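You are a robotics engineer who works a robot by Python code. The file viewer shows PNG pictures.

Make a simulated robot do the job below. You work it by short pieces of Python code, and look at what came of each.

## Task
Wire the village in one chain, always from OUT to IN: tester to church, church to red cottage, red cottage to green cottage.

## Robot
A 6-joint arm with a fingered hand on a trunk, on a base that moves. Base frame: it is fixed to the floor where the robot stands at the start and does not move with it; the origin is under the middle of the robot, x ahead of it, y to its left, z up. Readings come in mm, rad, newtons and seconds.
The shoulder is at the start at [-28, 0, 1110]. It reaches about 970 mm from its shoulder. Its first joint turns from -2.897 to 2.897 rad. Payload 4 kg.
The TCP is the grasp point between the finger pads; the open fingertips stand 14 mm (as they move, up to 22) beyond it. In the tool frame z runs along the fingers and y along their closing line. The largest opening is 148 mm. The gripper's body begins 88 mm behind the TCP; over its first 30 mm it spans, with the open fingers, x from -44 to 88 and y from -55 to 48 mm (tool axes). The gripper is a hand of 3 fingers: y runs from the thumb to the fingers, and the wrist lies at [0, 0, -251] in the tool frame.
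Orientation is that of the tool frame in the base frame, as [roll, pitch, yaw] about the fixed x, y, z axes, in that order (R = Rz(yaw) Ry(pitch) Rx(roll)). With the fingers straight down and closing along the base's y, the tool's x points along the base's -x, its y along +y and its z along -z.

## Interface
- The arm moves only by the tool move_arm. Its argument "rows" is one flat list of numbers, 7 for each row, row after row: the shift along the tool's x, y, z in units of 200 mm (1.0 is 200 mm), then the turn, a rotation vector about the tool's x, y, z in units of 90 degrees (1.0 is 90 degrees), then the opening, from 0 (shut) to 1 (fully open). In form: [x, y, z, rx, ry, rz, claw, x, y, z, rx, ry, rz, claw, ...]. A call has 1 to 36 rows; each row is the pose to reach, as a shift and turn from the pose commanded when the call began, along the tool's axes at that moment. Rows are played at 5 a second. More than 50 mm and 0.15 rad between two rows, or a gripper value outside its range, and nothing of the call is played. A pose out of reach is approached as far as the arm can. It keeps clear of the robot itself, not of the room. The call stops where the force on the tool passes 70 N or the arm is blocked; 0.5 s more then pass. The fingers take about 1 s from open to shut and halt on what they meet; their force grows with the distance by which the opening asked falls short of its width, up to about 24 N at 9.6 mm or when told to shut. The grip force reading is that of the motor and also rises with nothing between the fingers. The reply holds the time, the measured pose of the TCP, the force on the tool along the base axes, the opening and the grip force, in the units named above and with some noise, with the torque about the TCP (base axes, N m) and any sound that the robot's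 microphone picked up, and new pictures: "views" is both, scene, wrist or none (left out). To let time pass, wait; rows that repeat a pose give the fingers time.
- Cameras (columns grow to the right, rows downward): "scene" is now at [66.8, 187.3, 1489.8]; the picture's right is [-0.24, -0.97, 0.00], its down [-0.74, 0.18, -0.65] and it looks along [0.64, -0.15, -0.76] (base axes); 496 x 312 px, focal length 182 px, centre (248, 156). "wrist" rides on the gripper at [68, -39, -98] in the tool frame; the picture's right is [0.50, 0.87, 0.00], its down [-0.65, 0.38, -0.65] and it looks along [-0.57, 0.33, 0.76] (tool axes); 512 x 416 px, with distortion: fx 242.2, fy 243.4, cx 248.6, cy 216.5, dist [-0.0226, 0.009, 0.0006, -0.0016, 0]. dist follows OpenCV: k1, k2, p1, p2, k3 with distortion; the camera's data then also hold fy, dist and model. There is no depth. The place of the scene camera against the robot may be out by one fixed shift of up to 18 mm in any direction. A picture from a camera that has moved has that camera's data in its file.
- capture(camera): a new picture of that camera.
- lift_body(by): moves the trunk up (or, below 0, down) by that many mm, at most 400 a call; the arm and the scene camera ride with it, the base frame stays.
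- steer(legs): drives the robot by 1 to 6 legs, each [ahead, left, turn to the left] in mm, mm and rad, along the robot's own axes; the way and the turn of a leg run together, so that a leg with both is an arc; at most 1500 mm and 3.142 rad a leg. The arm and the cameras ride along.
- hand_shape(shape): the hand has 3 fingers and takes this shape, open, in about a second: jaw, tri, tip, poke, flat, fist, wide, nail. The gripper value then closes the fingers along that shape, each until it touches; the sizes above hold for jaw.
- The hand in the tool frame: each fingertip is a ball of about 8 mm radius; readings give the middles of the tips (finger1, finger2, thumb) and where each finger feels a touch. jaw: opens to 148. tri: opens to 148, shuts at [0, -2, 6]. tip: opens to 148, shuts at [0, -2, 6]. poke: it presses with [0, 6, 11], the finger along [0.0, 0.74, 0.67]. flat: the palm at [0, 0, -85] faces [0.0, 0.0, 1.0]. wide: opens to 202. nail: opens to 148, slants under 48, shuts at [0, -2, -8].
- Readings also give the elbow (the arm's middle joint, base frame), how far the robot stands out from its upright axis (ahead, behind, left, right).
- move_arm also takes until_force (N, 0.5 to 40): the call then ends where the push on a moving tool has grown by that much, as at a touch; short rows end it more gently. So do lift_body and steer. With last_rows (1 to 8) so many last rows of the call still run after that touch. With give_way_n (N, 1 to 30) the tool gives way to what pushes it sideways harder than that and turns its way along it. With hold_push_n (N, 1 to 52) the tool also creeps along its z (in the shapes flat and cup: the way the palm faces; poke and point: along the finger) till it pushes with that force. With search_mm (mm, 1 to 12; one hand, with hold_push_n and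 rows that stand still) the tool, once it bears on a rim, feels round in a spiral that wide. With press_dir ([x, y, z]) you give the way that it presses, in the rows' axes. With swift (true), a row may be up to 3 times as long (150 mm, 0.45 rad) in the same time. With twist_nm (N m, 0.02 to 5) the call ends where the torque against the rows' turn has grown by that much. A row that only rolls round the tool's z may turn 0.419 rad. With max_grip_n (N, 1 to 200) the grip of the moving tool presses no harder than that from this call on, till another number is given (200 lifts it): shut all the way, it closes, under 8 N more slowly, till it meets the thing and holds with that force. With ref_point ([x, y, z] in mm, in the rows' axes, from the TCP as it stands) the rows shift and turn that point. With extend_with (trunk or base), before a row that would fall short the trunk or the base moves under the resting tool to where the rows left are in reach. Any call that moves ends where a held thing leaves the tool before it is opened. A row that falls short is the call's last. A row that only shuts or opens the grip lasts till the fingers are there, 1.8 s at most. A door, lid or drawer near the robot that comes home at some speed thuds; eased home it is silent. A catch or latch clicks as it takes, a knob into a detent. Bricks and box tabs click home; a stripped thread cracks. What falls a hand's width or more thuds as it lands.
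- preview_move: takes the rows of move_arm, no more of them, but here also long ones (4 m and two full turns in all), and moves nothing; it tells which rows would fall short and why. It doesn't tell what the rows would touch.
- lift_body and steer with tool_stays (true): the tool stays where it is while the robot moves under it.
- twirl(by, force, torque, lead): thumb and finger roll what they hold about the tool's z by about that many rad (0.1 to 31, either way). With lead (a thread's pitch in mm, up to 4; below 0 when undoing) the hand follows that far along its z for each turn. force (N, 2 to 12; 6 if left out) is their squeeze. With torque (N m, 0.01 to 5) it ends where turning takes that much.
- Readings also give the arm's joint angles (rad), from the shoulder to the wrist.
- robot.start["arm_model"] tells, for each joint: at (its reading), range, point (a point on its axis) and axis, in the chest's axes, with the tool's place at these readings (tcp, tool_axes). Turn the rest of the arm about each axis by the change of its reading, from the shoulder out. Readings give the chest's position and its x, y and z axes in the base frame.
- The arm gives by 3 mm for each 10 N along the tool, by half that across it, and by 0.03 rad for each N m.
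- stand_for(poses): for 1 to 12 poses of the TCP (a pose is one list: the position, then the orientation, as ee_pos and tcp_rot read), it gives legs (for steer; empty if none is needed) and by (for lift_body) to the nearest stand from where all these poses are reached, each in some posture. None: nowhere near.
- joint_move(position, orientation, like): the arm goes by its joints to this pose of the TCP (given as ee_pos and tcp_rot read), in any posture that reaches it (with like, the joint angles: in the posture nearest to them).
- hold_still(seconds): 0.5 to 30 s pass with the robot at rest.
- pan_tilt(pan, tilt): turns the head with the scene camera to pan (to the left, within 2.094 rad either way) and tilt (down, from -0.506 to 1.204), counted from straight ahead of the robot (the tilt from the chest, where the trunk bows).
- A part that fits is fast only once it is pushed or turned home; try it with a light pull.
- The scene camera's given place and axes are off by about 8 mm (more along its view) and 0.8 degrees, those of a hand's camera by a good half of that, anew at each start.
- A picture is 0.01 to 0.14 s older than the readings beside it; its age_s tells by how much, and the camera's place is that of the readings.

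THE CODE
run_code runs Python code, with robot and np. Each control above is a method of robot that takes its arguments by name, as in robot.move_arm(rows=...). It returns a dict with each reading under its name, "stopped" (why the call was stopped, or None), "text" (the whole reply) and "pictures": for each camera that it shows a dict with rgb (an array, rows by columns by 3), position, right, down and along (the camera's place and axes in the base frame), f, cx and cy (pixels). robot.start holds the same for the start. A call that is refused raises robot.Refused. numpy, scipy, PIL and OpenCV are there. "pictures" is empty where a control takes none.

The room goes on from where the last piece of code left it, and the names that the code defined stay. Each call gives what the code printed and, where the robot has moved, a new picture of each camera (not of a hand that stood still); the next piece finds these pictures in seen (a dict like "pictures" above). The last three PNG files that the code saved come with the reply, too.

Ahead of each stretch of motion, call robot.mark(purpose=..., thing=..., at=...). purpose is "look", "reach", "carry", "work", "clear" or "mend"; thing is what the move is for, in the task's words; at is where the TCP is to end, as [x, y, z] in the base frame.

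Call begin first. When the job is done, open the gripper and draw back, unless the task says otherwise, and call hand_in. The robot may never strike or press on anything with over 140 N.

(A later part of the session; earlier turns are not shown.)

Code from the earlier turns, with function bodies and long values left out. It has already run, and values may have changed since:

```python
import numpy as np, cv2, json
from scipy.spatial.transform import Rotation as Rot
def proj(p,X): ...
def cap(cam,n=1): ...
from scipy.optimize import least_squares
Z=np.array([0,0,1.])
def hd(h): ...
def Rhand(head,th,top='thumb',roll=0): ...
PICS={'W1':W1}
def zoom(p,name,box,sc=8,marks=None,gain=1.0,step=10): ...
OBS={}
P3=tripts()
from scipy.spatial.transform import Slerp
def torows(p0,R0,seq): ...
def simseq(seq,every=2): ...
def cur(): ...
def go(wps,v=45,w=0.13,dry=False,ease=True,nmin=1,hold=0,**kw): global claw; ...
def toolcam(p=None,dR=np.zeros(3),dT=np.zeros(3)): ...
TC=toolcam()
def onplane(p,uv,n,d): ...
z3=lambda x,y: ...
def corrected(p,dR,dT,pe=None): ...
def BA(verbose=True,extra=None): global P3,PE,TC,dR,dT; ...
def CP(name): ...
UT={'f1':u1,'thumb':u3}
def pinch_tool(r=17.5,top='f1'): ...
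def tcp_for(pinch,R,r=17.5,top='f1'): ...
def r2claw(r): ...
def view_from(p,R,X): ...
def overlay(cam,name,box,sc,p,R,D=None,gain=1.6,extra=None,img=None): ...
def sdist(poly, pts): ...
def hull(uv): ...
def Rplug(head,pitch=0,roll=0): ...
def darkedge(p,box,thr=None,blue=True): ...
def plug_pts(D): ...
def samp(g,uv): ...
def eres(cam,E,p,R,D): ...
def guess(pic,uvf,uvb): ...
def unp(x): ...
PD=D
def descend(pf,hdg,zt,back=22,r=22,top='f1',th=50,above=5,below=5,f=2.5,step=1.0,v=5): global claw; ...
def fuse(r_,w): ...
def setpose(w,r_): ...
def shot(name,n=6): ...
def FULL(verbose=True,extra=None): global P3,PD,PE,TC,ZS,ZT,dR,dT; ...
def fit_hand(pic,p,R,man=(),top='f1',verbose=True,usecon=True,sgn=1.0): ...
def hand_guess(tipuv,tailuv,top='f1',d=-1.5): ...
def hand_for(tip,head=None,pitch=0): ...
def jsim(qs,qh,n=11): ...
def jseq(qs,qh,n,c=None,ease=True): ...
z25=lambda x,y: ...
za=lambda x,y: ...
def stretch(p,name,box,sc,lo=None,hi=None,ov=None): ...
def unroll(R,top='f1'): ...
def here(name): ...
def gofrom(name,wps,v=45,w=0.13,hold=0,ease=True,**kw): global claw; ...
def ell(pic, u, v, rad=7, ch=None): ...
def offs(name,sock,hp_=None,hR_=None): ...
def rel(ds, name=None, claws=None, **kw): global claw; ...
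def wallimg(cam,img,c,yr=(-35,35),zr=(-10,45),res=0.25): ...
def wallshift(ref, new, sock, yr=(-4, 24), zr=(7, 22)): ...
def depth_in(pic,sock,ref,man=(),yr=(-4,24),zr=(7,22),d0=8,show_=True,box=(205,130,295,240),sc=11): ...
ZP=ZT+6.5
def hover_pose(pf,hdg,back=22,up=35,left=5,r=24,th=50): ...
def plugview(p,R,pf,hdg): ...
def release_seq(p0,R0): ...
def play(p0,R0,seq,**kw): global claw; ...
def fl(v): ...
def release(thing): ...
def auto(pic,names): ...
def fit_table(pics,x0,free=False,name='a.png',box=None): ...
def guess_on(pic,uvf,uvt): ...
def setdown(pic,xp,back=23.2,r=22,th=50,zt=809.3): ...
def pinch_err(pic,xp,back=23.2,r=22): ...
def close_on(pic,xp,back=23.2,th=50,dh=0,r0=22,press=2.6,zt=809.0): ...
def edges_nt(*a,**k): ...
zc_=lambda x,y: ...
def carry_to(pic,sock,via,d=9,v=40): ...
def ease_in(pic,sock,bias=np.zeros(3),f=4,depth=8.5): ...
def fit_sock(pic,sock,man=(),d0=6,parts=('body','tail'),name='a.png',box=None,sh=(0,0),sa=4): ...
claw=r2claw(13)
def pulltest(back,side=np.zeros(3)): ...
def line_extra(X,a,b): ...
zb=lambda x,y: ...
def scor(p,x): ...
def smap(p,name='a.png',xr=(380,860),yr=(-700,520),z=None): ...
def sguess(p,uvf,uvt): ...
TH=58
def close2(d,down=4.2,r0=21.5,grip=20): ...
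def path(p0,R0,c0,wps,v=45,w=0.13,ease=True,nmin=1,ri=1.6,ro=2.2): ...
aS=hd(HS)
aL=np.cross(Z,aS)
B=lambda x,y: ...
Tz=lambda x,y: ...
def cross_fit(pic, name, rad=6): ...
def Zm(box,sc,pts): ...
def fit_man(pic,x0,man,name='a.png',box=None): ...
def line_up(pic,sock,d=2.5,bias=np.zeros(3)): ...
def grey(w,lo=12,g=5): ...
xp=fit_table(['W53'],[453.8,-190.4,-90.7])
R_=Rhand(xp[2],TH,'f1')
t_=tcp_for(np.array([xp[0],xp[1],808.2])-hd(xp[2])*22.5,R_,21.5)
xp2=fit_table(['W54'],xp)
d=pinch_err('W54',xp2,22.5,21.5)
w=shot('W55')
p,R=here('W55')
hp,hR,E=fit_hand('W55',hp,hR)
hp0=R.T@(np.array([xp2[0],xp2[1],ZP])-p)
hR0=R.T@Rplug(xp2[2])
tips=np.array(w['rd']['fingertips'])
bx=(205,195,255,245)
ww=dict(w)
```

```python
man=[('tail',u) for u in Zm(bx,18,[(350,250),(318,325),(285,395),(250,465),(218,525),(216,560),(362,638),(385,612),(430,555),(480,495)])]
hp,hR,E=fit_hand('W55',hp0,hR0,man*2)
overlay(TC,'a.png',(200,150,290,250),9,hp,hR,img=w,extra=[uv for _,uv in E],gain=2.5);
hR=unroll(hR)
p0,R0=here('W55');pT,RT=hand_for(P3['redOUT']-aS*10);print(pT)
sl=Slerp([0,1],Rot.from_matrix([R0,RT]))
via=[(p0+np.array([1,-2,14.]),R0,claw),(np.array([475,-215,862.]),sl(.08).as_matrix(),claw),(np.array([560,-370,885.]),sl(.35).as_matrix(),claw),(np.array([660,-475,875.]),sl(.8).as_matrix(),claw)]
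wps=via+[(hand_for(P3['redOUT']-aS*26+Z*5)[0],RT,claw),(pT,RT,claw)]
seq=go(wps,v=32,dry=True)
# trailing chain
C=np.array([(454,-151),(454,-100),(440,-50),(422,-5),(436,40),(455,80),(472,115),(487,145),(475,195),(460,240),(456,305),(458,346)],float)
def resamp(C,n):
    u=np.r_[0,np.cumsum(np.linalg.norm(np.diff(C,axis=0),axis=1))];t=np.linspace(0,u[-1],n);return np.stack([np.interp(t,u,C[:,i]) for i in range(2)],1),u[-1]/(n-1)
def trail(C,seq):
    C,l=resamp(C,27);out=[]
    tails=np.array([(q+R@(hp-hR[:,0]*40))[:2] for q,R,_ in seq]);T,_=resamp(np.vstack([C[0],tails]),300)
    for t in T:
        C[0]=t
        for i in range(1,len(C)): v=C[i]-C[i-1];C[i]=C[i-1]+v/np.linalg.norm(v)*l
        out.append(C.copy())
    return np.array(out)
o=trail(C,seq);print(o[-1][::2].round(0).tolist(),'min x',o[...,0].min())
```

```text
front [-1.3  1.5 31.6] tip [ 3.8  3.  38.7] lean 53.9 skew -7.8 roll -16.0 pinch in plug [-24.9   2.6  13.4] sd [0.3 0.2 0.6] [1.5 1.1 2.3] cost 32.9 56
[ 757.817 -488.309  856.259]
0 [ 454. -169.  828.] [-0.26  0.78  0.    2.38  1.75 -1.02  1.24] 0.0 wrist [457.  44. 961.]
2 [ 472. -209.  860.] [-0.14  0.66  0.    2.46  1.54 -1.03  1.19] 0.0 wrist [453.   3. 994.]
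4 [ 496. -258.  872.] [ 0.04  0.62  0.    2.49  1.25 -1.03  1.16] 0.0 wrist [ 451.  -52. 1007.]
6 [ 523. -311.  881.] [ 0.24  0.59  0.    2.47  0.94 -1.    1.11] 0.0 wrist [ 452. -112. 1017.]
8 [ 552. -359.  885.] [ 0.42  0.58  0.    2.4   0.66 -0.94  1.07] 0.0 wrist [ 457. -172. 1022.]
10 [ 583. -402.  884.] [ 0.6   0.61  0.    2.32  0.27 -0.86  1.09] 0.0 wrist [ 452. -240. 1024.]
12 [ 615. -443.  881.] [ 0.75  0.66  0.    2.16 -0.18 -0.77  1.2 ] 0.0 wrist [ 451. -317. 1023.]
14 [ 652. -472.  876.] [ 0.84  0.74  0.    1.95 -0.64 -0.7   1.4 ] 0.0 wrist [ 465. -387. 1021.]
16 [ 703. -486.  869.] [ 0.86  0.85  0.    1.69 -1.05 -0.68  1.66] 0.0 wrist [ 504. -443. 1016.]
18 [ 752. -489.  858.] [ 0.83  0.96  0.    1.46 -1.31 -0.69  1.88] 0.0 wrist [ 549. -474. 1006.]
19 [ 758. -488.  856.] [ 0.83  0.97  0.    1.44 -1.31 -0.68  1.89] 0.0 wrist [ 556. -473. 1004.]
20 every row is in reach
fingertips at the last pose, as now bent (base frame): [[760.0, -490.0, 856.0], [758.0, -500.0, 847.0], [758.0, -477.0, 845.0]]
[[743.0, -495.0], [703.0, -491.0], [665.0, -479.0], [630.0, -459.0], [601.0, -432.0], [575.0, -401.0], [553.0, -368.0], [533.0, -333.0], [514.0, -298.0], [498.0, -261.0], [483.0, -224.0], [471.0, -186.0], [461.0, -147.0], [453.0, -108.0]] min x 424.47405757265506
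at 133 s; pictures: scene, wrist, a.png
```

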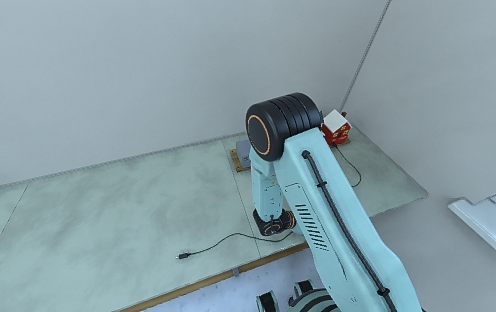

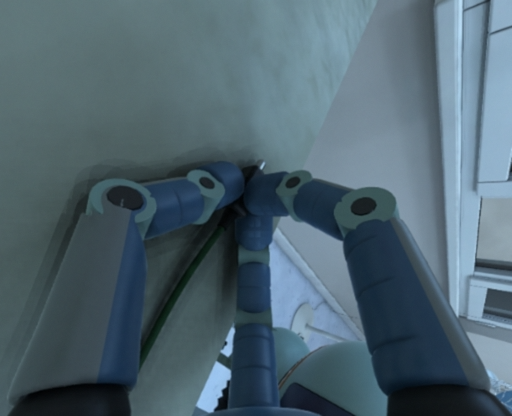

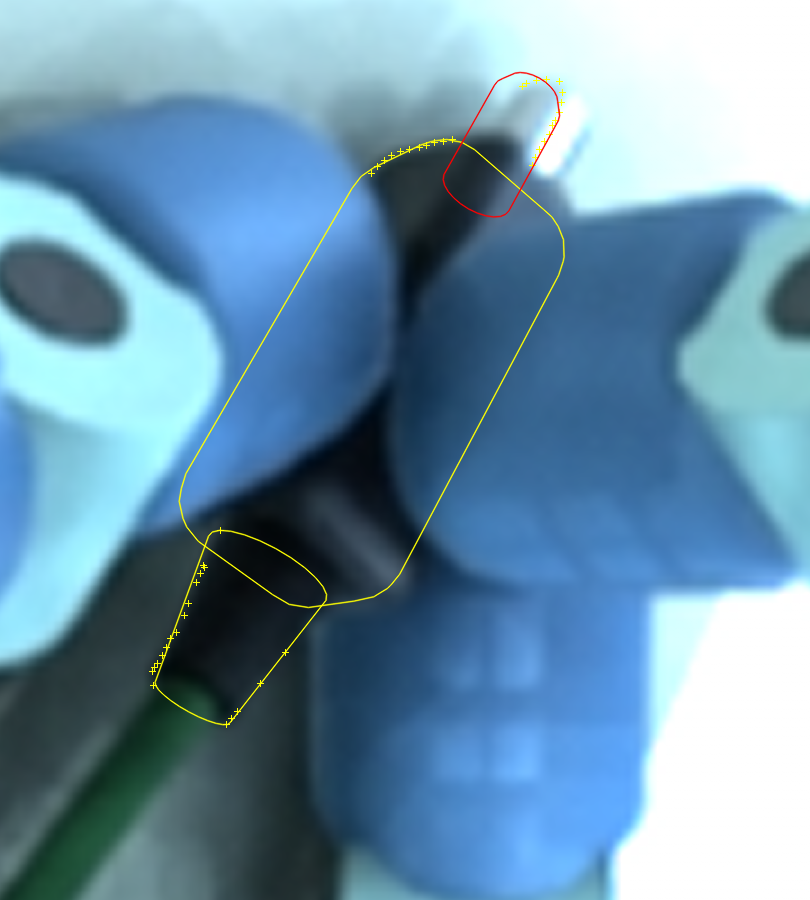

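```python
def fit_hman(pic,p,R,man,top='f1'):
    w=PICS[pic];tips=np.array(w['rd']['fingertips']);nl=np.cross([0,0,1.],UT[top]);mid=(tips[1]+tips[2])/2
    for it in range(2):
        def f(y):
            R_=Rot.from_rotvec(y[3:]/30).as_matrix()@R;p_=p+y[:3]
            return np.r_[eres(TC,man,p_,R_,PD)/0.4,((mid-p_)@R_[:,1])/1.0,(R_[:,0]@nl)/np.radians(4),(R_[:,2]@nl)/np.radians(5)]
        o=least_squares(f,np.zeros(6),loss='soft_l1',f_scale=1.5);R=Rot.from_rotvec(o.x[3:]/30).as_matrix()@R;p=p+o.x[:3]
    sd=np.sqrt(np.diag(np.linalg.inv(o.jac.T@o.jac)));ax=R[:,0]
    print('front',p.round(1),'tip',(p+ax*PD['Lb']).round(1),'lean',np.degrees(np.arctan2(ax[2],ax@UT[top])).round(1),'skew',np.degrees(np.arcsin(ax@nl)).round(1),'roll',np.degrees(np.arcsin(R[:,2]@nl)).round(1),'pinch in plug',((mid-p)@R).round(1),'sd',sd[:3].round(1),'cost',round(o.cost,1))
    return p,R
b2=(200,150,290,250)
man2=man+[('body',u) for u in Zm(b2,9,[(372,170),(386,158),(410,150),(440,142),(472,135),(563,190),(575,210)])]+[('barrel',u) for u in Zm(b2,9,[(505,110),(520,90),(545,80),(575,88),(591,115),(585,145),(570,172)])]
hp,hR=fit_hman('W55',hp0,hR0,man2)
overlay(TC,'a.png',b2,9,hp,hR,img=w,extra=[uv for _,uv in man2],gain=2);
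```

```text
front [ 3.   0.9 24.7] tip [ 7.1  3.1 32.3] lean 58.7 skew -1.1 roll -2.8 pinch in plug [-22.3   0.4   3.5] sd [0.4 0.3 0.9] cost 10.6
at 133 s; pictures: a.png
```

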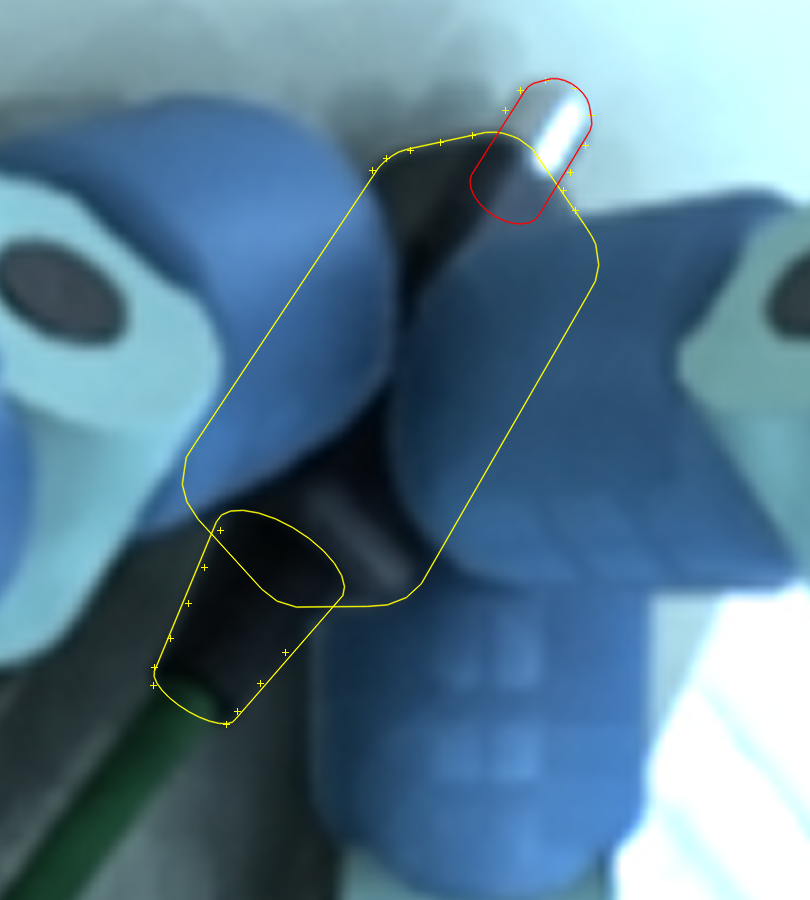

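```python
hpA,hRA=hp.copy(),hR.copy()
nl=np.cross([0,0,1.],UT['f1']);ln=np.radians(61.5);ax=UT['f1']*np.cos(ln)+np.array([0,0,1.])*np.sin(ln)
hR=unroll(np.stack([ax,hRA[:,1],hRA[:,2]],1));hp=np.array([0.4,0.7,27.0])
p0,R0=here('W55');pT,RT=hand_for(P3['redOUT']-aS*11);print(pT)
sl=Slerp([0,1],Rot.from_matrix([R0,RT]))
via=[(p0+np.array([2,-2,14.]),R0,claw),(np.array([495,-205,862.]),sl(.12).as_matrix(),claw),(np.array([600,-345,888.]),sl(.42).as_matrix(),claw),(np.array([680,-470,876.]),sl(.82).as_matrix(),claw)]
wps=via+[(hand_for(P3['redOUT']-aS*27+Z*5)[0],RT,claw),(pT,RT,claw)]
seq=go(wps,v=30,dry=True)
o=trail(C,seq);print(o[-1][::2].round(0).tolist(),'plug min x',o[:,-1,0].min())
```

```text
[ 757.924 -493.245  849.613]
0 [ 455. -169.  827.] [-0.26  0.78  0.    2.38  1.75 -1.02  1.24] 0.0 wrist [458.  44. 960.]
2 [ 485. -196.  858.] [-0.18  0.68  0.    2.44  1.53 -1.04  1.2 ] 0.0 wrist [455.  16. 989.]
4 [ 520. -233.  871.] [-0.03  0.63  0.    2.47  1.25 -1.06  1.17] 0.0 wrist [ 456.  -29. 1002.]
6 [ 553. -276.  881.] [ 0.14  0.6   0.    2.46  0.94 -1.05  1.14] 0.0 wrist [ 458.  -83. 1011.]
8 [ 584. -321.  887.] [ 0.33  0.6   0.    2.42  0.61 -1.02  1.11] 0.0 wrist [ 461. -144. 1015.]
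10 [ 613. -367.  888.] [ 0.53  0.63  0.    2.33  0.22 -0.97  1.13] 0.0 wrist [ 458. -215. 1014.]
12 [ 639. -417.  884.] [ 0.73  0.69  0.    2.17 -0.26 -0.91  1.22] 0.0 wrist [ 452. -304. 1009.]
14 [ 668. -460.  878.] [ 0.86  0.79  0.    1.93 -0.72 -0.87  1.39] 0.0 wrist [ 459. -393. 1001.]
16 [ 709. -486.  867.] [ 0.9   0.93  0.    1.62 -1.11 -0.87  1.62] 0.0 wrist [ 490. -468.  987.]
18 [ 752. -494.  851.] [ 0.89  1.06  0.    1.35 -1.34 -0.9   1.8 ] 0.0 wrist [ 532. -508.  971.]
19 [ 758. -493.  850.] [ 0.88  1.07  0.    1.33 -1.33 -0.89  1.81] 0.0 wrist [ 538. -507.  969.]
20 every row is in reach
fingertips at the last pose, as now bent (base frame): [[760.0, -494.0, 850.0], [760.0, -505.0, 840.0], [758.0, -482.0, 838.0]]
[[742.0, -495.0], [703.0, -485.0], [670.0, -463.0], [644.0, -433.0], [623.0, -399.0], [603.0, -364.0], [584.0, -329.0], [563.0, -295.0], [542.0, -261.0], [521.0, -227.0], [501.0, -192.0], [483.0, -156.0], [468.0, -119.0], [457.0, -81.0]] plug min x 446.91858348915304
at 133 s; pictures: scene, wrist
```

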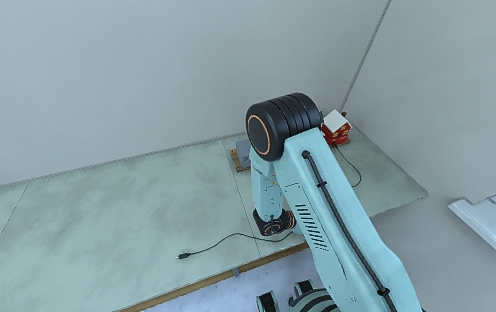

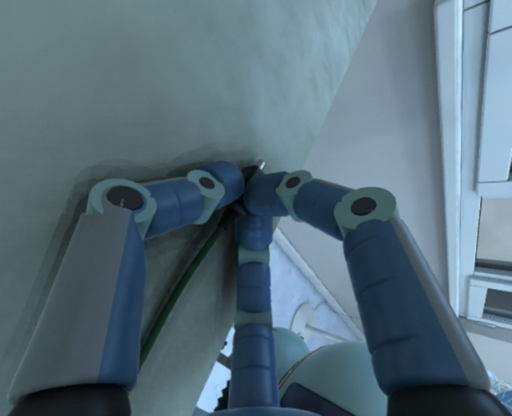

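```python
robot.mark(purpose='carry',thing='plug to the red cottage OUT',at=fl(pT))
gofrom('W55',wps,v=30)
w=shot('W56');s=cap('scene',6);auto('W56',[('redOUT',8,0)])
hp1,hR1,E=fit_hand('W56',hp,hR)
overlay(TC,'a.png',(200,130,300,250),8,hp1,hR1,img=w,extra=[uv for _,uv in E]+[OBS[('W56','redOUT')]],gain=1.8)
overlay(TC,'b.png',(235,140,290,190),16,hp1,hR1,img=grey(w),gain=1);smap(s,'c.png',xr=(360,860),yr=(-650,200))
```

```text
t: 137.7
ee_pos: [757.5, -493.4, 847.6]
tcp_rot: [2.403, -0.871, 0.937]
force: [-0.5, -0.6, -0.5]
ft_torque: [0.0, -0.01, -0.01]
gripper_width: 18.6
grasp_force: 8.9
shape: jaw
fingertips: [[4.8, 3.4, 0.6], [-10.6, 7.3, 4.2], [0.8, -14.1, 3.8]]
touch: [-, [-8.3, 1.4, 3.9], [-2.6, -10.3, 3.5]]
joint angles: [0.876, 1.08, 0.0, 1.321, -1.339, -0.89, 1.82]
elbow: [406.9, -310.6, 1219.0]
joints allow a turn about the tool's z of: [1.047, -4.712]
trunk travel left (down, up): [-261.0, 56.0]
robot x, y, heading: [194.7, -39.5, -0.0]
stands out: [581.0, 287.0, 350.0, 528.0]
chest position: [136.0, -40.1, 1114.3]
chest axes: [[0.9893, 0.0023, -0.146], [-0.0023, 1.0, 0.0], [0.146, 0.0004, 0.9893]]
head pan, tilt: [-0.237, 0.859]
W56 redOUT [-0.4 -0.1]
front [-1.4 -0.5 27.4] tip [ 1.5  1.3 35.6] lean 67.5 skew 0.9 roll 1.7 pinch in plug [-23.3   0.6   4.8] sd [0.5 0.4 1.1] [1.1 1.9 3.5] cost 1.4 32
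at 138 s; pictures: scene, wrist, a.png, b.png, c.png
```

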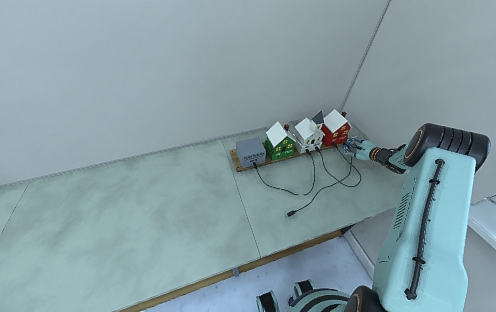

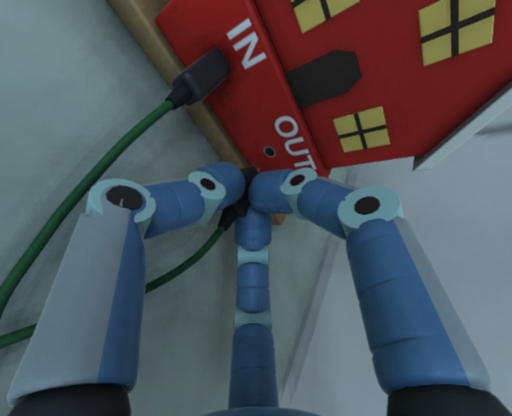

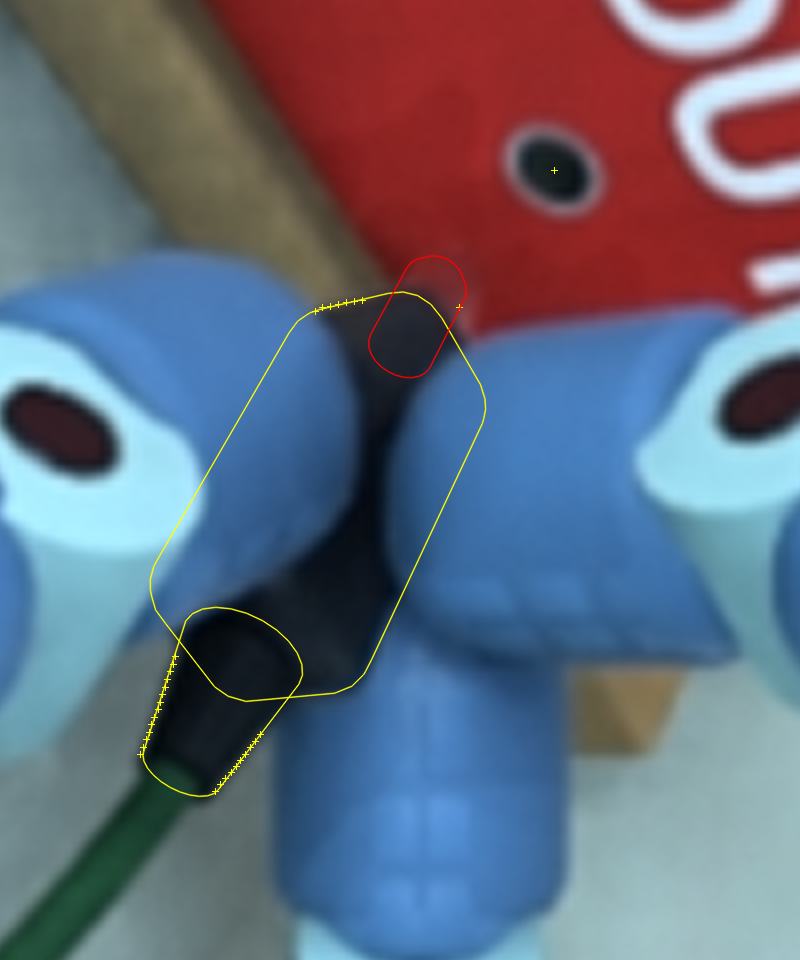

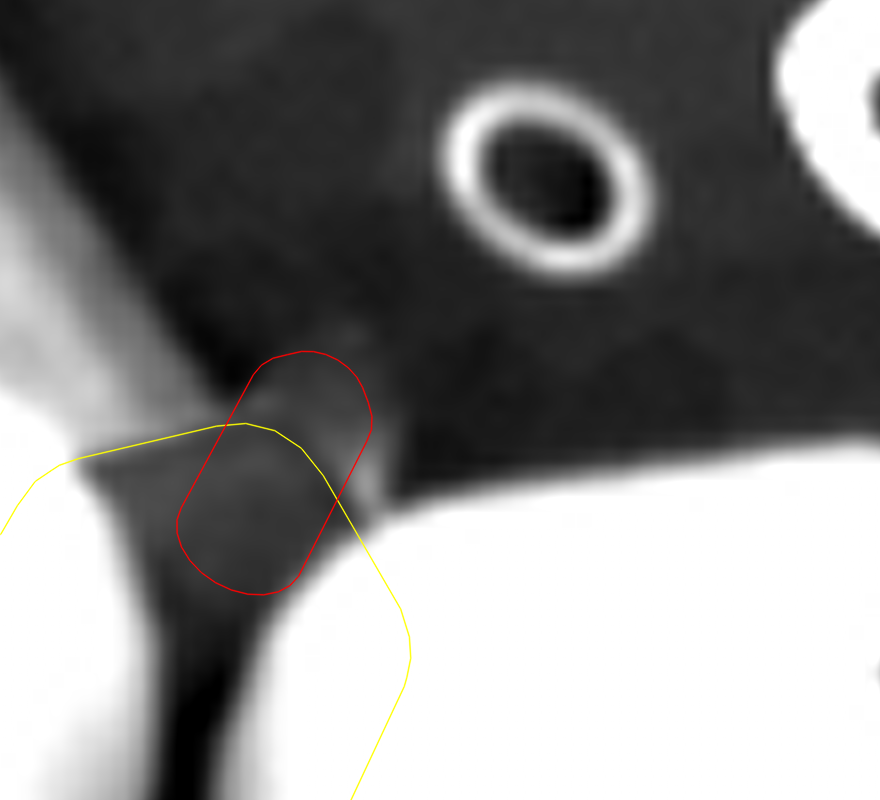

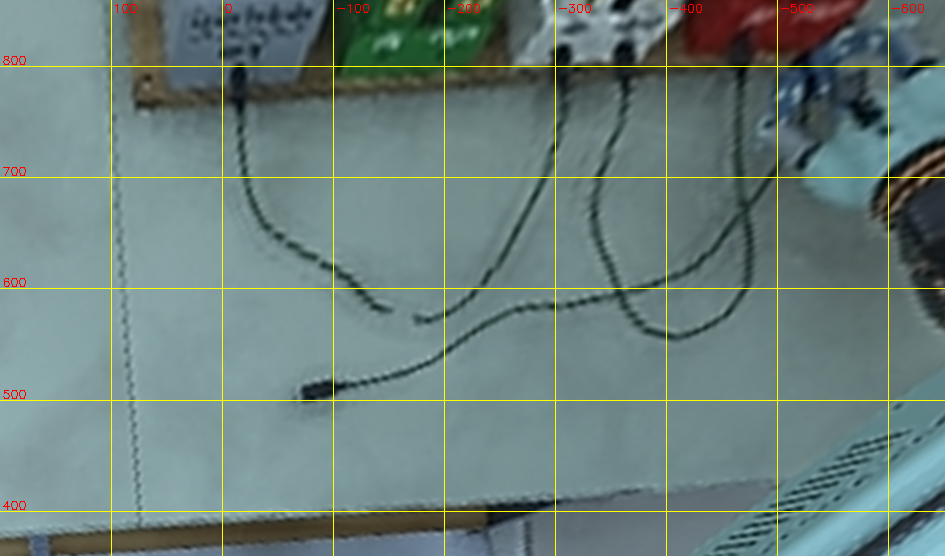

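```python
bx=(235,140,290,190)
zoom(grey(w,14,9),'a.png',bx,16)
im=w['rgbf'];ww=dict(w);ww['rgbf']=np.clip(im*np.array([3.0,7,7]),0,255);zoom(ww,'b.png',bx,16);
```

```text
at 138 s; pictures: a.png, b.png
```

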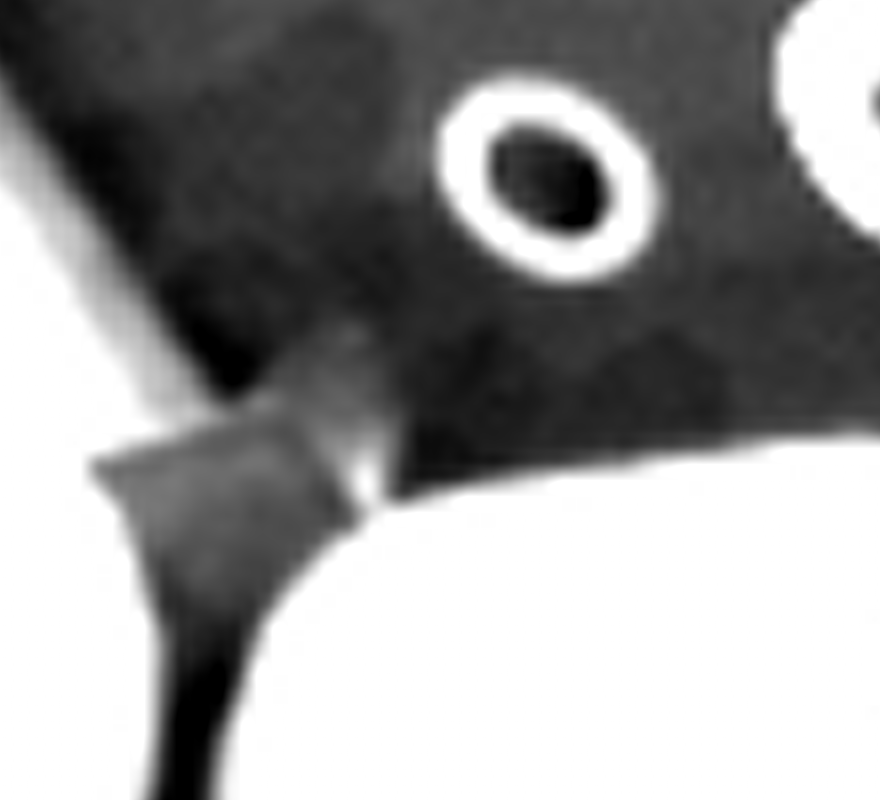

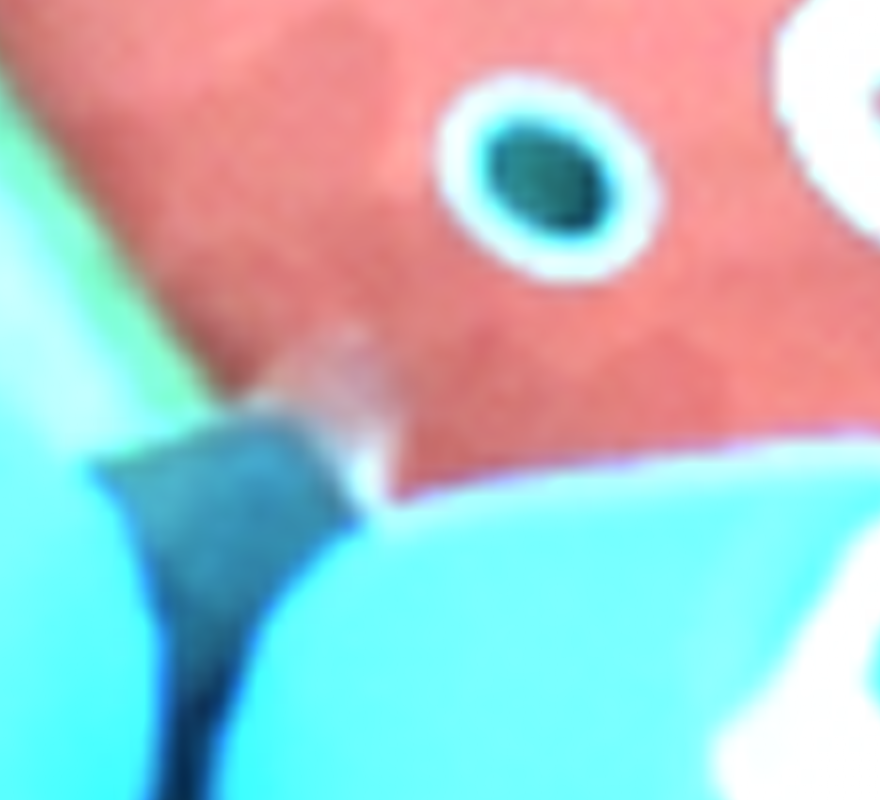

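```python
man=[('barrel',u) for u in Zm(bx,16,[(250,395),(280,352),(312,328),(350,322),(382,350),(402,405),(399,450),(388,488)])]+[('body',u) for u in Zm(bx,16,[(255,414),(295,425),(325,462),(352,500)])]
FULL(verbose=False,extra=line_extra)
hp,hR=fit_hman('W56',hp1,hR1,[e for e in E if e[0]!='barrel']+man)
overlay(TC,'a.png',(200,130,300,250),8,hp,hR,img=w,extra=[uv for _,uv in man]+[OBS[('W56','redOUT')]],gain=2.2);offs('W56','redOUT');offs('W56','redOUT',hp1,hR1)
```

```text
dR [-0.0068, 0.0022, -0.002] [0.0013, 0.001, 0.0011] dT [-5.87  0.86  2.62] [0.44 0.3  0.66] cost 26.4 ZT 799.3 {'L': 29.99, 'W': 12.95, 'H': 12.87, 'rc': 3.41, 'Lb': 8.86, 'rb': 2.47, 'Ls': 9.72, 'rs0': 4.13, 'rs1': 2.57}
farL [801.3 379.2  83.2]
farR [ 736.4 -158.   -96.6]
nearR [ 453.8 -190.4  -90.7]
chIN [ 788.9 -282.3  837.4] [0.5 0.4 0.6]
chOUT [ 792.1 -336.   837.4] [0.5 0.4 0.6]
grIN [ 779.3 -127.5  837.3] [0.5 0.4 0.6]
grOUT [ 782.6 -181.5  837.3] [0.5 0.5 0.6]
redIN [ 798.4 -437.   837.2] [0.6 0.5 0.6]
redOUT [ 801.7 -490.8  837.4] [0.6 0.6 0.6]
tester [771.7  -4.8 837.5] [0.5 0.4 0.6]
front [-0.8  0.2 28.1] tip [ 2.8  2.  36. ] lean 63.0 skew -1.5 roll -2.8 pinch in plug [-23.9   1.4   6.2] sd [0.4 0.2 0.7] cost 10.1
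tip [ 791.2 -491.1  833.2] to socket: ahead 10.5 left -0.4 up 4.1 axis head 5.1 pitch -1.4
tip [ 790.1 -491.2  832.1] to socket: ahead 11.5 left -0.3 up 5.3 axis head 2.7 pitch -5.9
at 138 s; pictures: a.png
```

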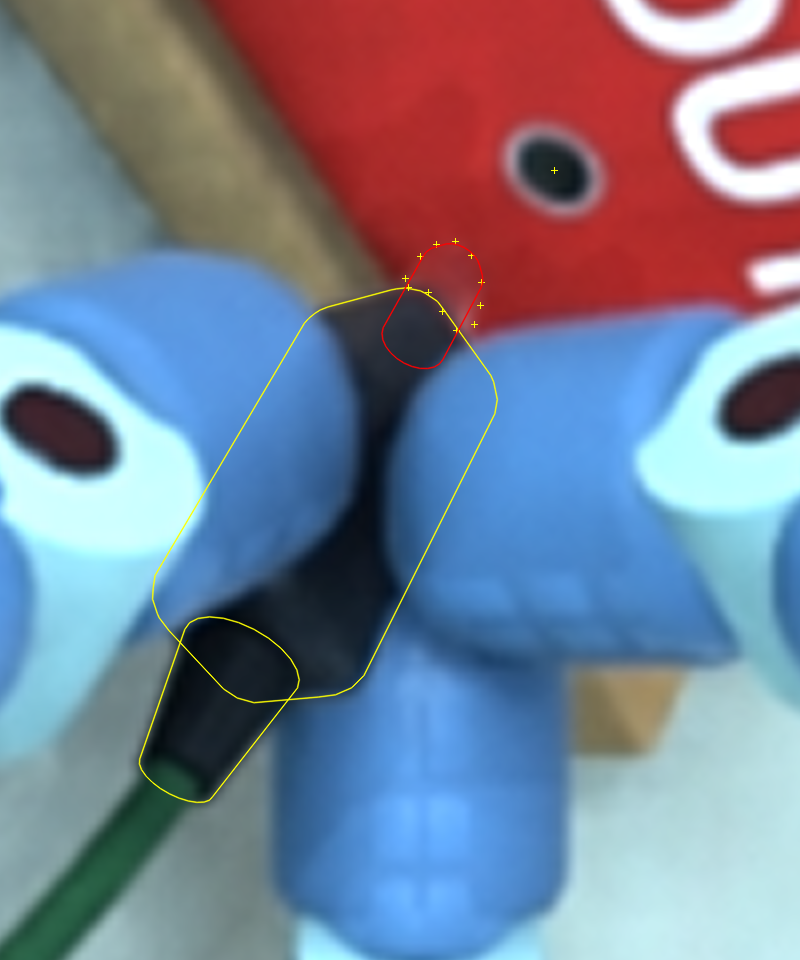

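```python
line_up('W56','redOUT',2.5,bias=-Z*0.3)
w=shot('W57');offs('W57','redOUT')
cw=CP('W57');mk=[proj(cw,P3['redOUT'])[0]]
overlay(TC,'a.png',(235,140,290,190),16,hp,hR,img=grey(w,10,6),gain=1,extra=mk);overlay(TC,'b.png',(200,130,300,250),8,hp,hR,img=w,gain=1.8,extra=mk);
```

```text
t: 138.9
ee_pos: [766.7, -492.1, 850.2]
tcp_rot: [2.373, -0.88, 0.933]
force: [-0.2, -0.1, 0.3]
ft_torque: [0.05, 0.0, 0.03]
gripper_width: 18.8
grasp_force: 8.7
shape: jaw
fingertips: [[5.6, 2.0, -0.3], [-9.9, 7.4, 3.8], [0.8, -14.1, 3.8]]
touch: [-, [-7.9, 2.8, 3.7], [-2.1, -8.7, 4.5]]
joint angles: [0.86, 1.079, 0.0, 1.328, -1.278, -0.88, 1.789]
elbow: [411.2, -302.7, 1221.3]
joints allow a turn about the tool's z of: [1.222, -4.712]
trunk travel left (down, up): [-261.0, 56.0]
robot x, y, heading: [194.7, -39.5, -0.0]
stands out: [588.0, 287.0, 350.0, 520.0]
chest position: [136.0, -40.2, 1114.2]
chest axes: [[0.9893, 0.0023, -0.1461], [-0.0024, 1.0, 0.0], [0.1461, 0.0003, 0.9893]]
head pan, tilt: [-0.237, 0.859]
tip [ 800.6 -491.1  836.9] to socket: ahead 1.1 left 0.3 up 0.4 axis head 3.5 pitch -0.2
at 139 s; pictures: scene, wrist, a.png, b.png
```

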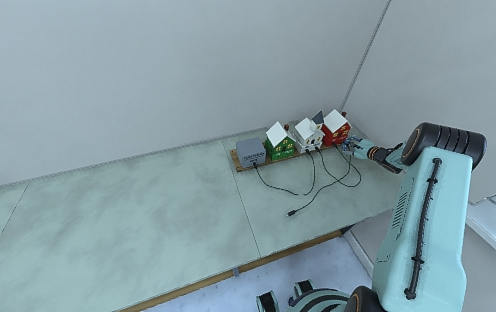

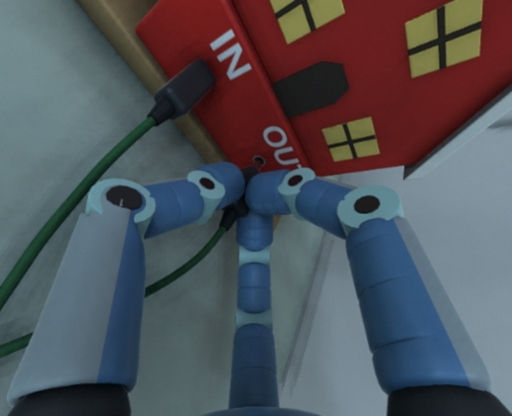

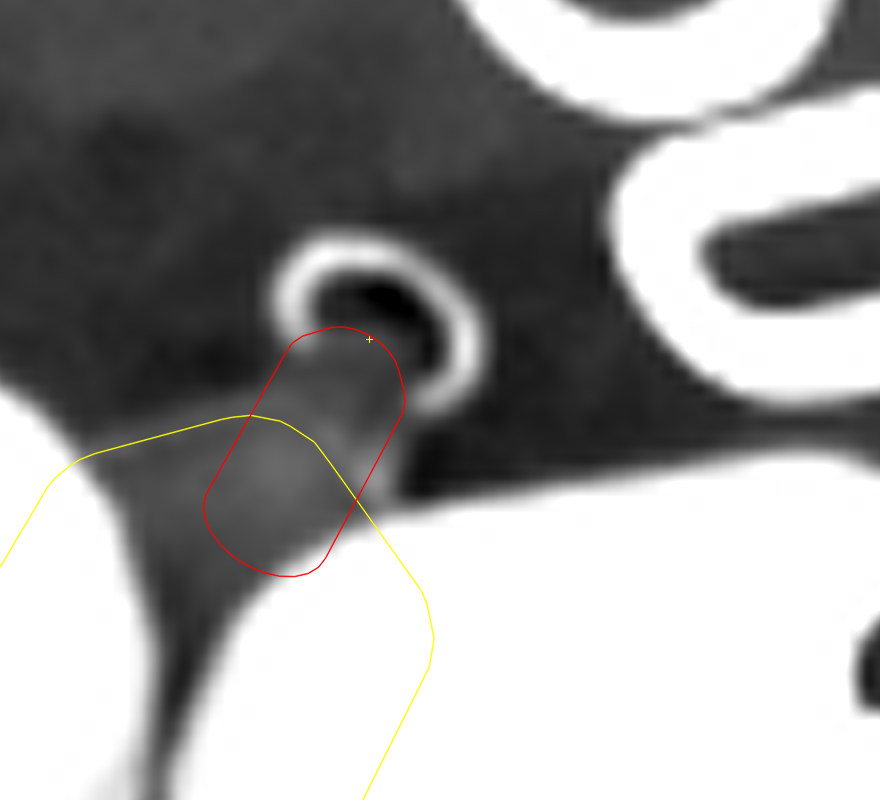

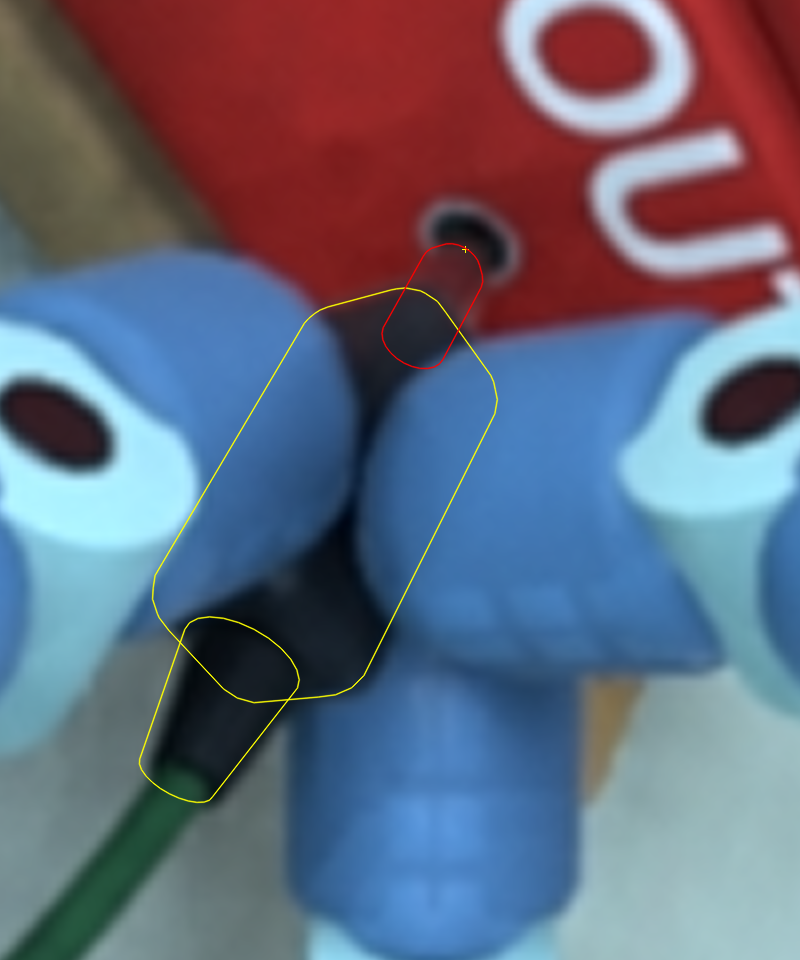

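```python
lat=aL*0.4
r=rel([aS*d+lat*min(1,d/2) for d in np.arange(1.2,12,1.3)],until_force=4)
w=shot('W58');offs('W58','redOUT')
cw=CP('W58');mk=[proj(cw,P3['redOUT'])[0]]
overlay(TC,'b.png',(200,130,300,250),8,hp,hR,img=w,gain=1.8,extra=mk);zoom(grey(w,10,6),'a.png',(235,140,290,190),16);
```

```text
t: 141.0
ee_pos: [773.1, -490.7, 849.9]
tcp_rot: [2.373, -0.88, 0.933]
force: [-0.9, -0.8, 0.0]
ft_torque: [0.01, 0.01, -0.02]
gripper_width: 18.8
grasp_force: 16.6
shape: jaw
fingertips: [[2.3, 0.7, -2.4], [-9.9, 6.5, 2.6], [-0.1, -12.8, 3.4]]
touch: [[-3.0, 1.4, 4.6], [-7.6, 3.4, 3.0], [-1.9, -8.7, 3.7]]
joint angles: [0.853, 1.084, 0.0, 1.312, -1.278, -0.871, 1.799]
elbow: [409.7, -302.9, 1217.4]
joints allow a turn about the tool's z of: [1.222, -4.712]
trunk travel left (down, up): [-261.0, 56.0]
robot x, y, heading: [194.7, -39.5, -0.0]
stands out: [593.0, 287.0, 350.0, 520.0]
chest position: [135.9, -40.2, 1114.2]
chest axes: [[0.9893, 0.0025, -0.1459], [-0.0025, 1.0, 0.0], [0.1459, 0.0003, 0.9893]]
head pan, tilt: [-0.237, 0.859]
stopped in row 8: the force on the tool changed by as much as was asked; the commanded pose now lies on the row's line, as far along as the tool got
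tip [ 806.4 -490.4  836.6] to socket: ahead -4.8 left -0.1 up 0.8 axis head 3.5 pitch -0.2
at 141 s; pictures: scene, wrist, b.png, a.png
```

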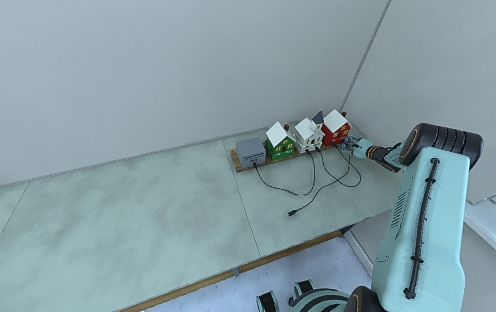

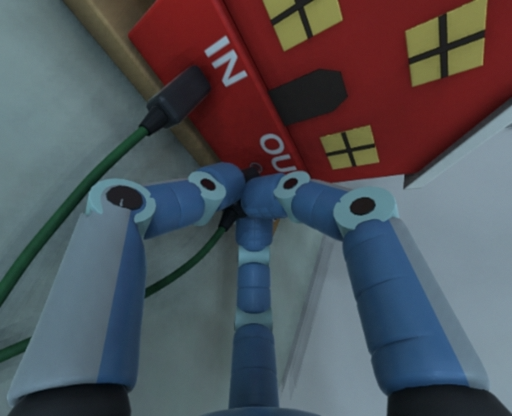

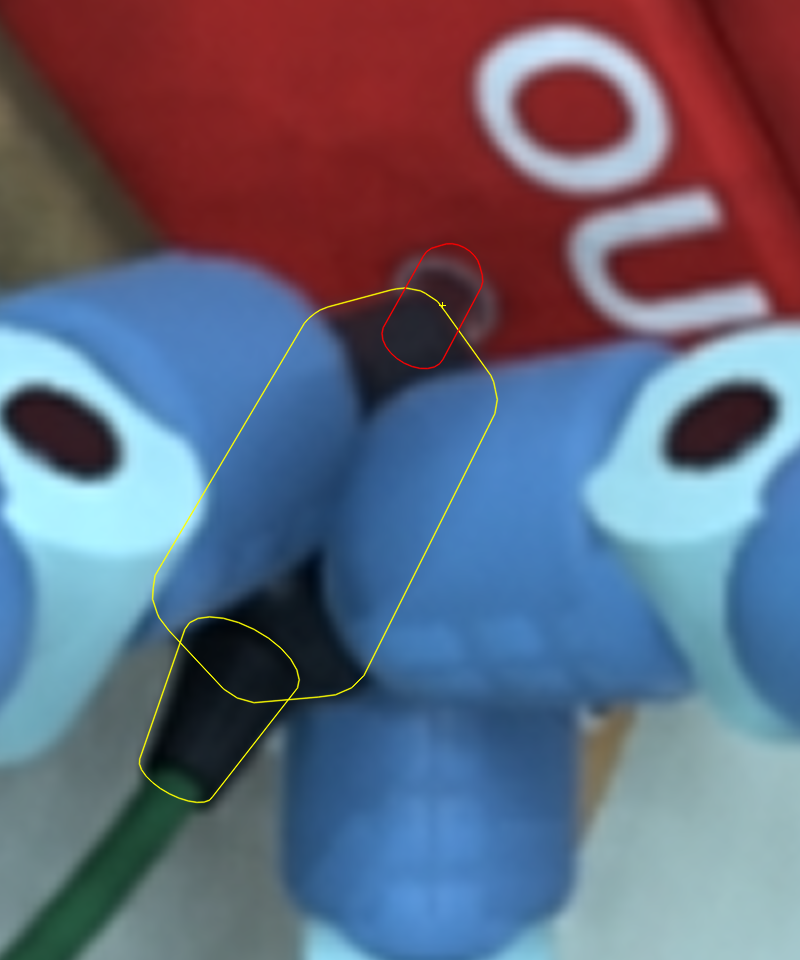

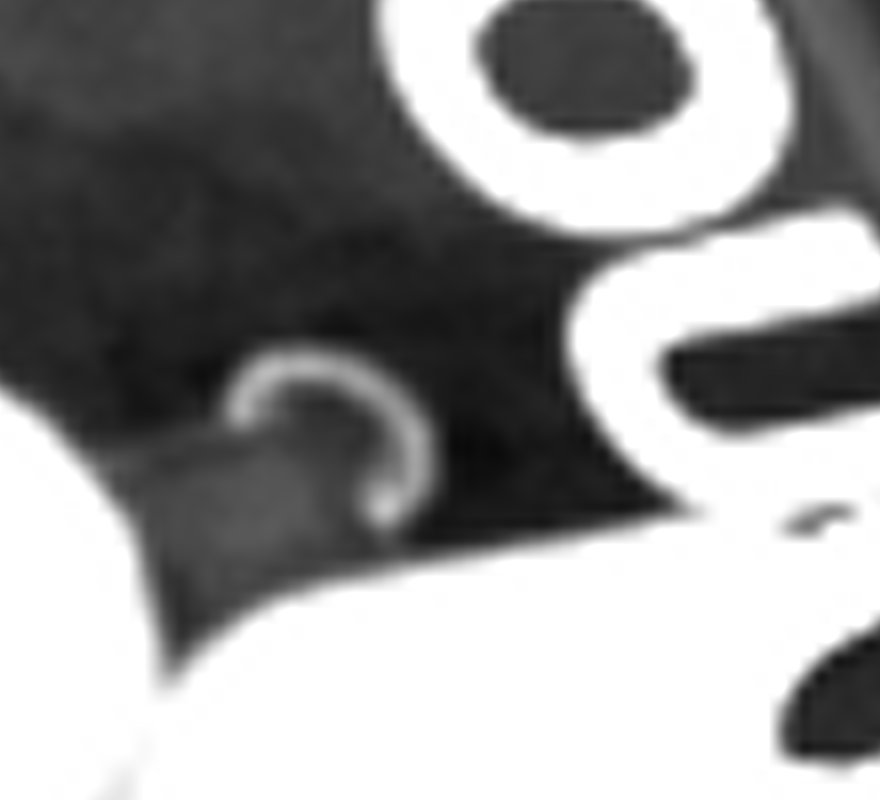

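```python
r=rel([aS*d-Z*1.4*min(1,d/4) for d in [2,4,6,8,10,12,13.5,15,16,16]],until_force=20)
w=shot('W59');zoom(w,'a.png',(170,130,330,270),6,gain=1.6)
```

```text
t: 143.2
ee_pos: [780.5, -491.7, 849.5]
tcp_rot: [2.379, -0.878, 0.928]
force: [-16.5, -1.7, 2.4]
ft_torque: [-0.01, 0.1, 0.01]
gripper_width: 19.9
grasp_force: 19.9
shape: jaw
fingertips: [[0.6, 1.5, -2.0], [-11.4, 6.4, 3.1], [0.2, -12.7, 3.0]]
touch: [[-3.6, 1.1, 5.6], [-7.7, 2.7, 3.2], [-1.9, -9.0, 3.1]]
joint angles: [0.841, 1.098, 0.0, 1.278, -1.288, -0.853, 1.827]
elbow: [418.0, -301.3, 1211.8]
joints allow a turn about the tool's z of: [1.047, -4.712]
trunk travel left (down, up): [-261.0, 56.0]
robot x, y, heading: [194.6, -39.5, -0.0]
stands out: [601.0, 288.0, 350.0, 520.0]
chest position: [132.2, -41.2, 1113.4]
chest axes: [[0.9895, 0.0021, -0.1443], [-0.0021, 1.0, 0.0001], [0.1443, 0.0003, 0.9895]]
head pan, tilt: [-0.237, 0.859]
heard: snap
at 143 s; pictures: scene, wrist, a.png
```

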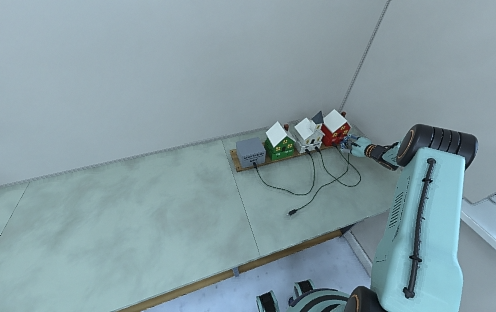

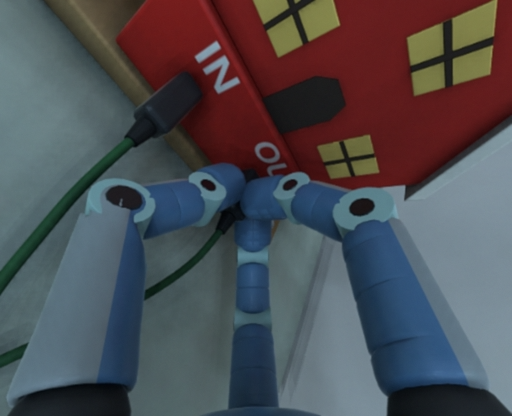

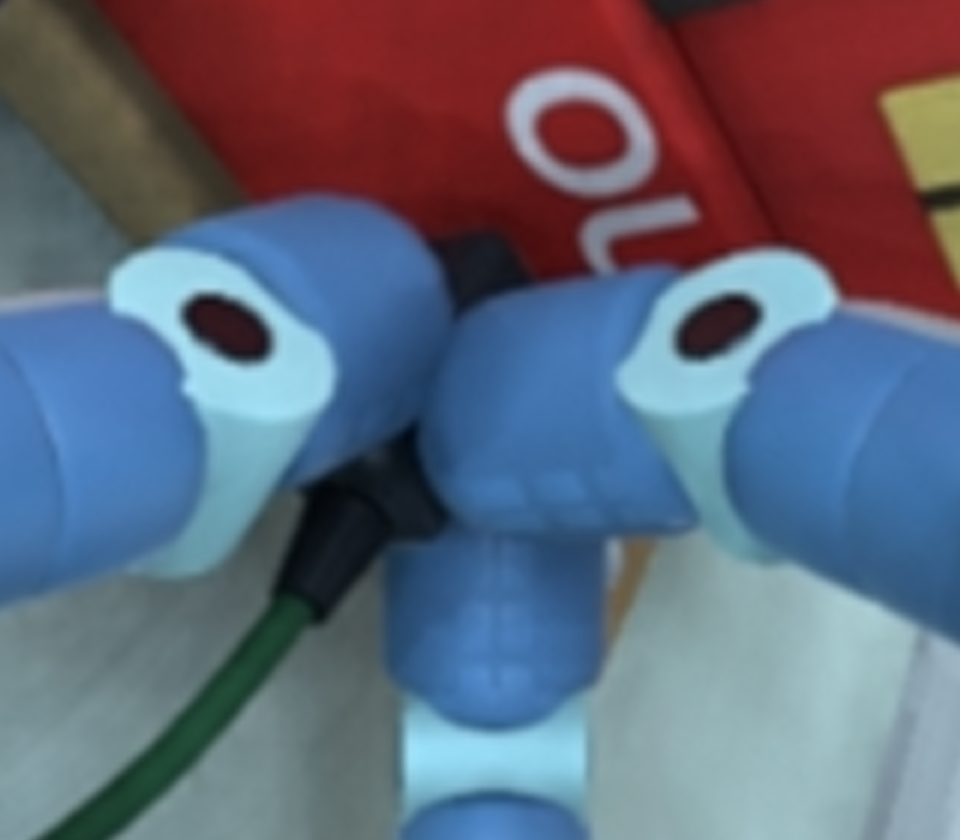

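```python
p0,_=cur()
robot.mark(purpose='work',thing='light pull on the plug in the red cottage OUT',at=fl(p0-aS*2.5))
r=pulltest(12.3)
w=shot('W60');zoom(w,'a.png',(170,130,330,270),6,gain=1.6)
```

```text
t: 144.5
ee_pos: [778.3, -491.6, 849.1]
tcp_rot: [2.37, -0.88, 0.937]
force: [4.0, -0.6, 1.5]
mean force: [3.62, -1.19, 1.21]
ft_torque: [0.0, -0.06, -0.04]
gripper_width: 17.8
grasp_force: 19.4
shape: jaw
fingertips: [[2.3, 2.1, -1.2], [-9.9, 7.6, 2.9], [0.2, -12.7, 3.0]]
touch: [[-2.9, 1.5, 5.5], [-7.5, 2.2, 4.4], [-1.7, -8.6, 3.4]]
joint angles: [0.846, 1.093, 0.0, 1.295, -1.276, -0.866, 1.806]
elbow: [415.6, -300.7, 1210.1]
joints allow a turn about the tool's z of: [1.222, -4.712]
trunk travel left (down, up): [-261.0, 56.0]
robot x, y, heading: [194.7, -39.5, -0.0]
stands out: [599.0, 287.0, 350.0, 520.0]
chest position: [135.2, -39.5, 1114.3]
chest axes: [[0.9892, 0.0026, -0.1464], [-0.0026, 1.0, 0.0001], [0.1464, 0.0003, 0.9892]]
head pan, tilt: [-0.237, 0.859]
at 145 s; pictures: scene, wrist, a.png
```

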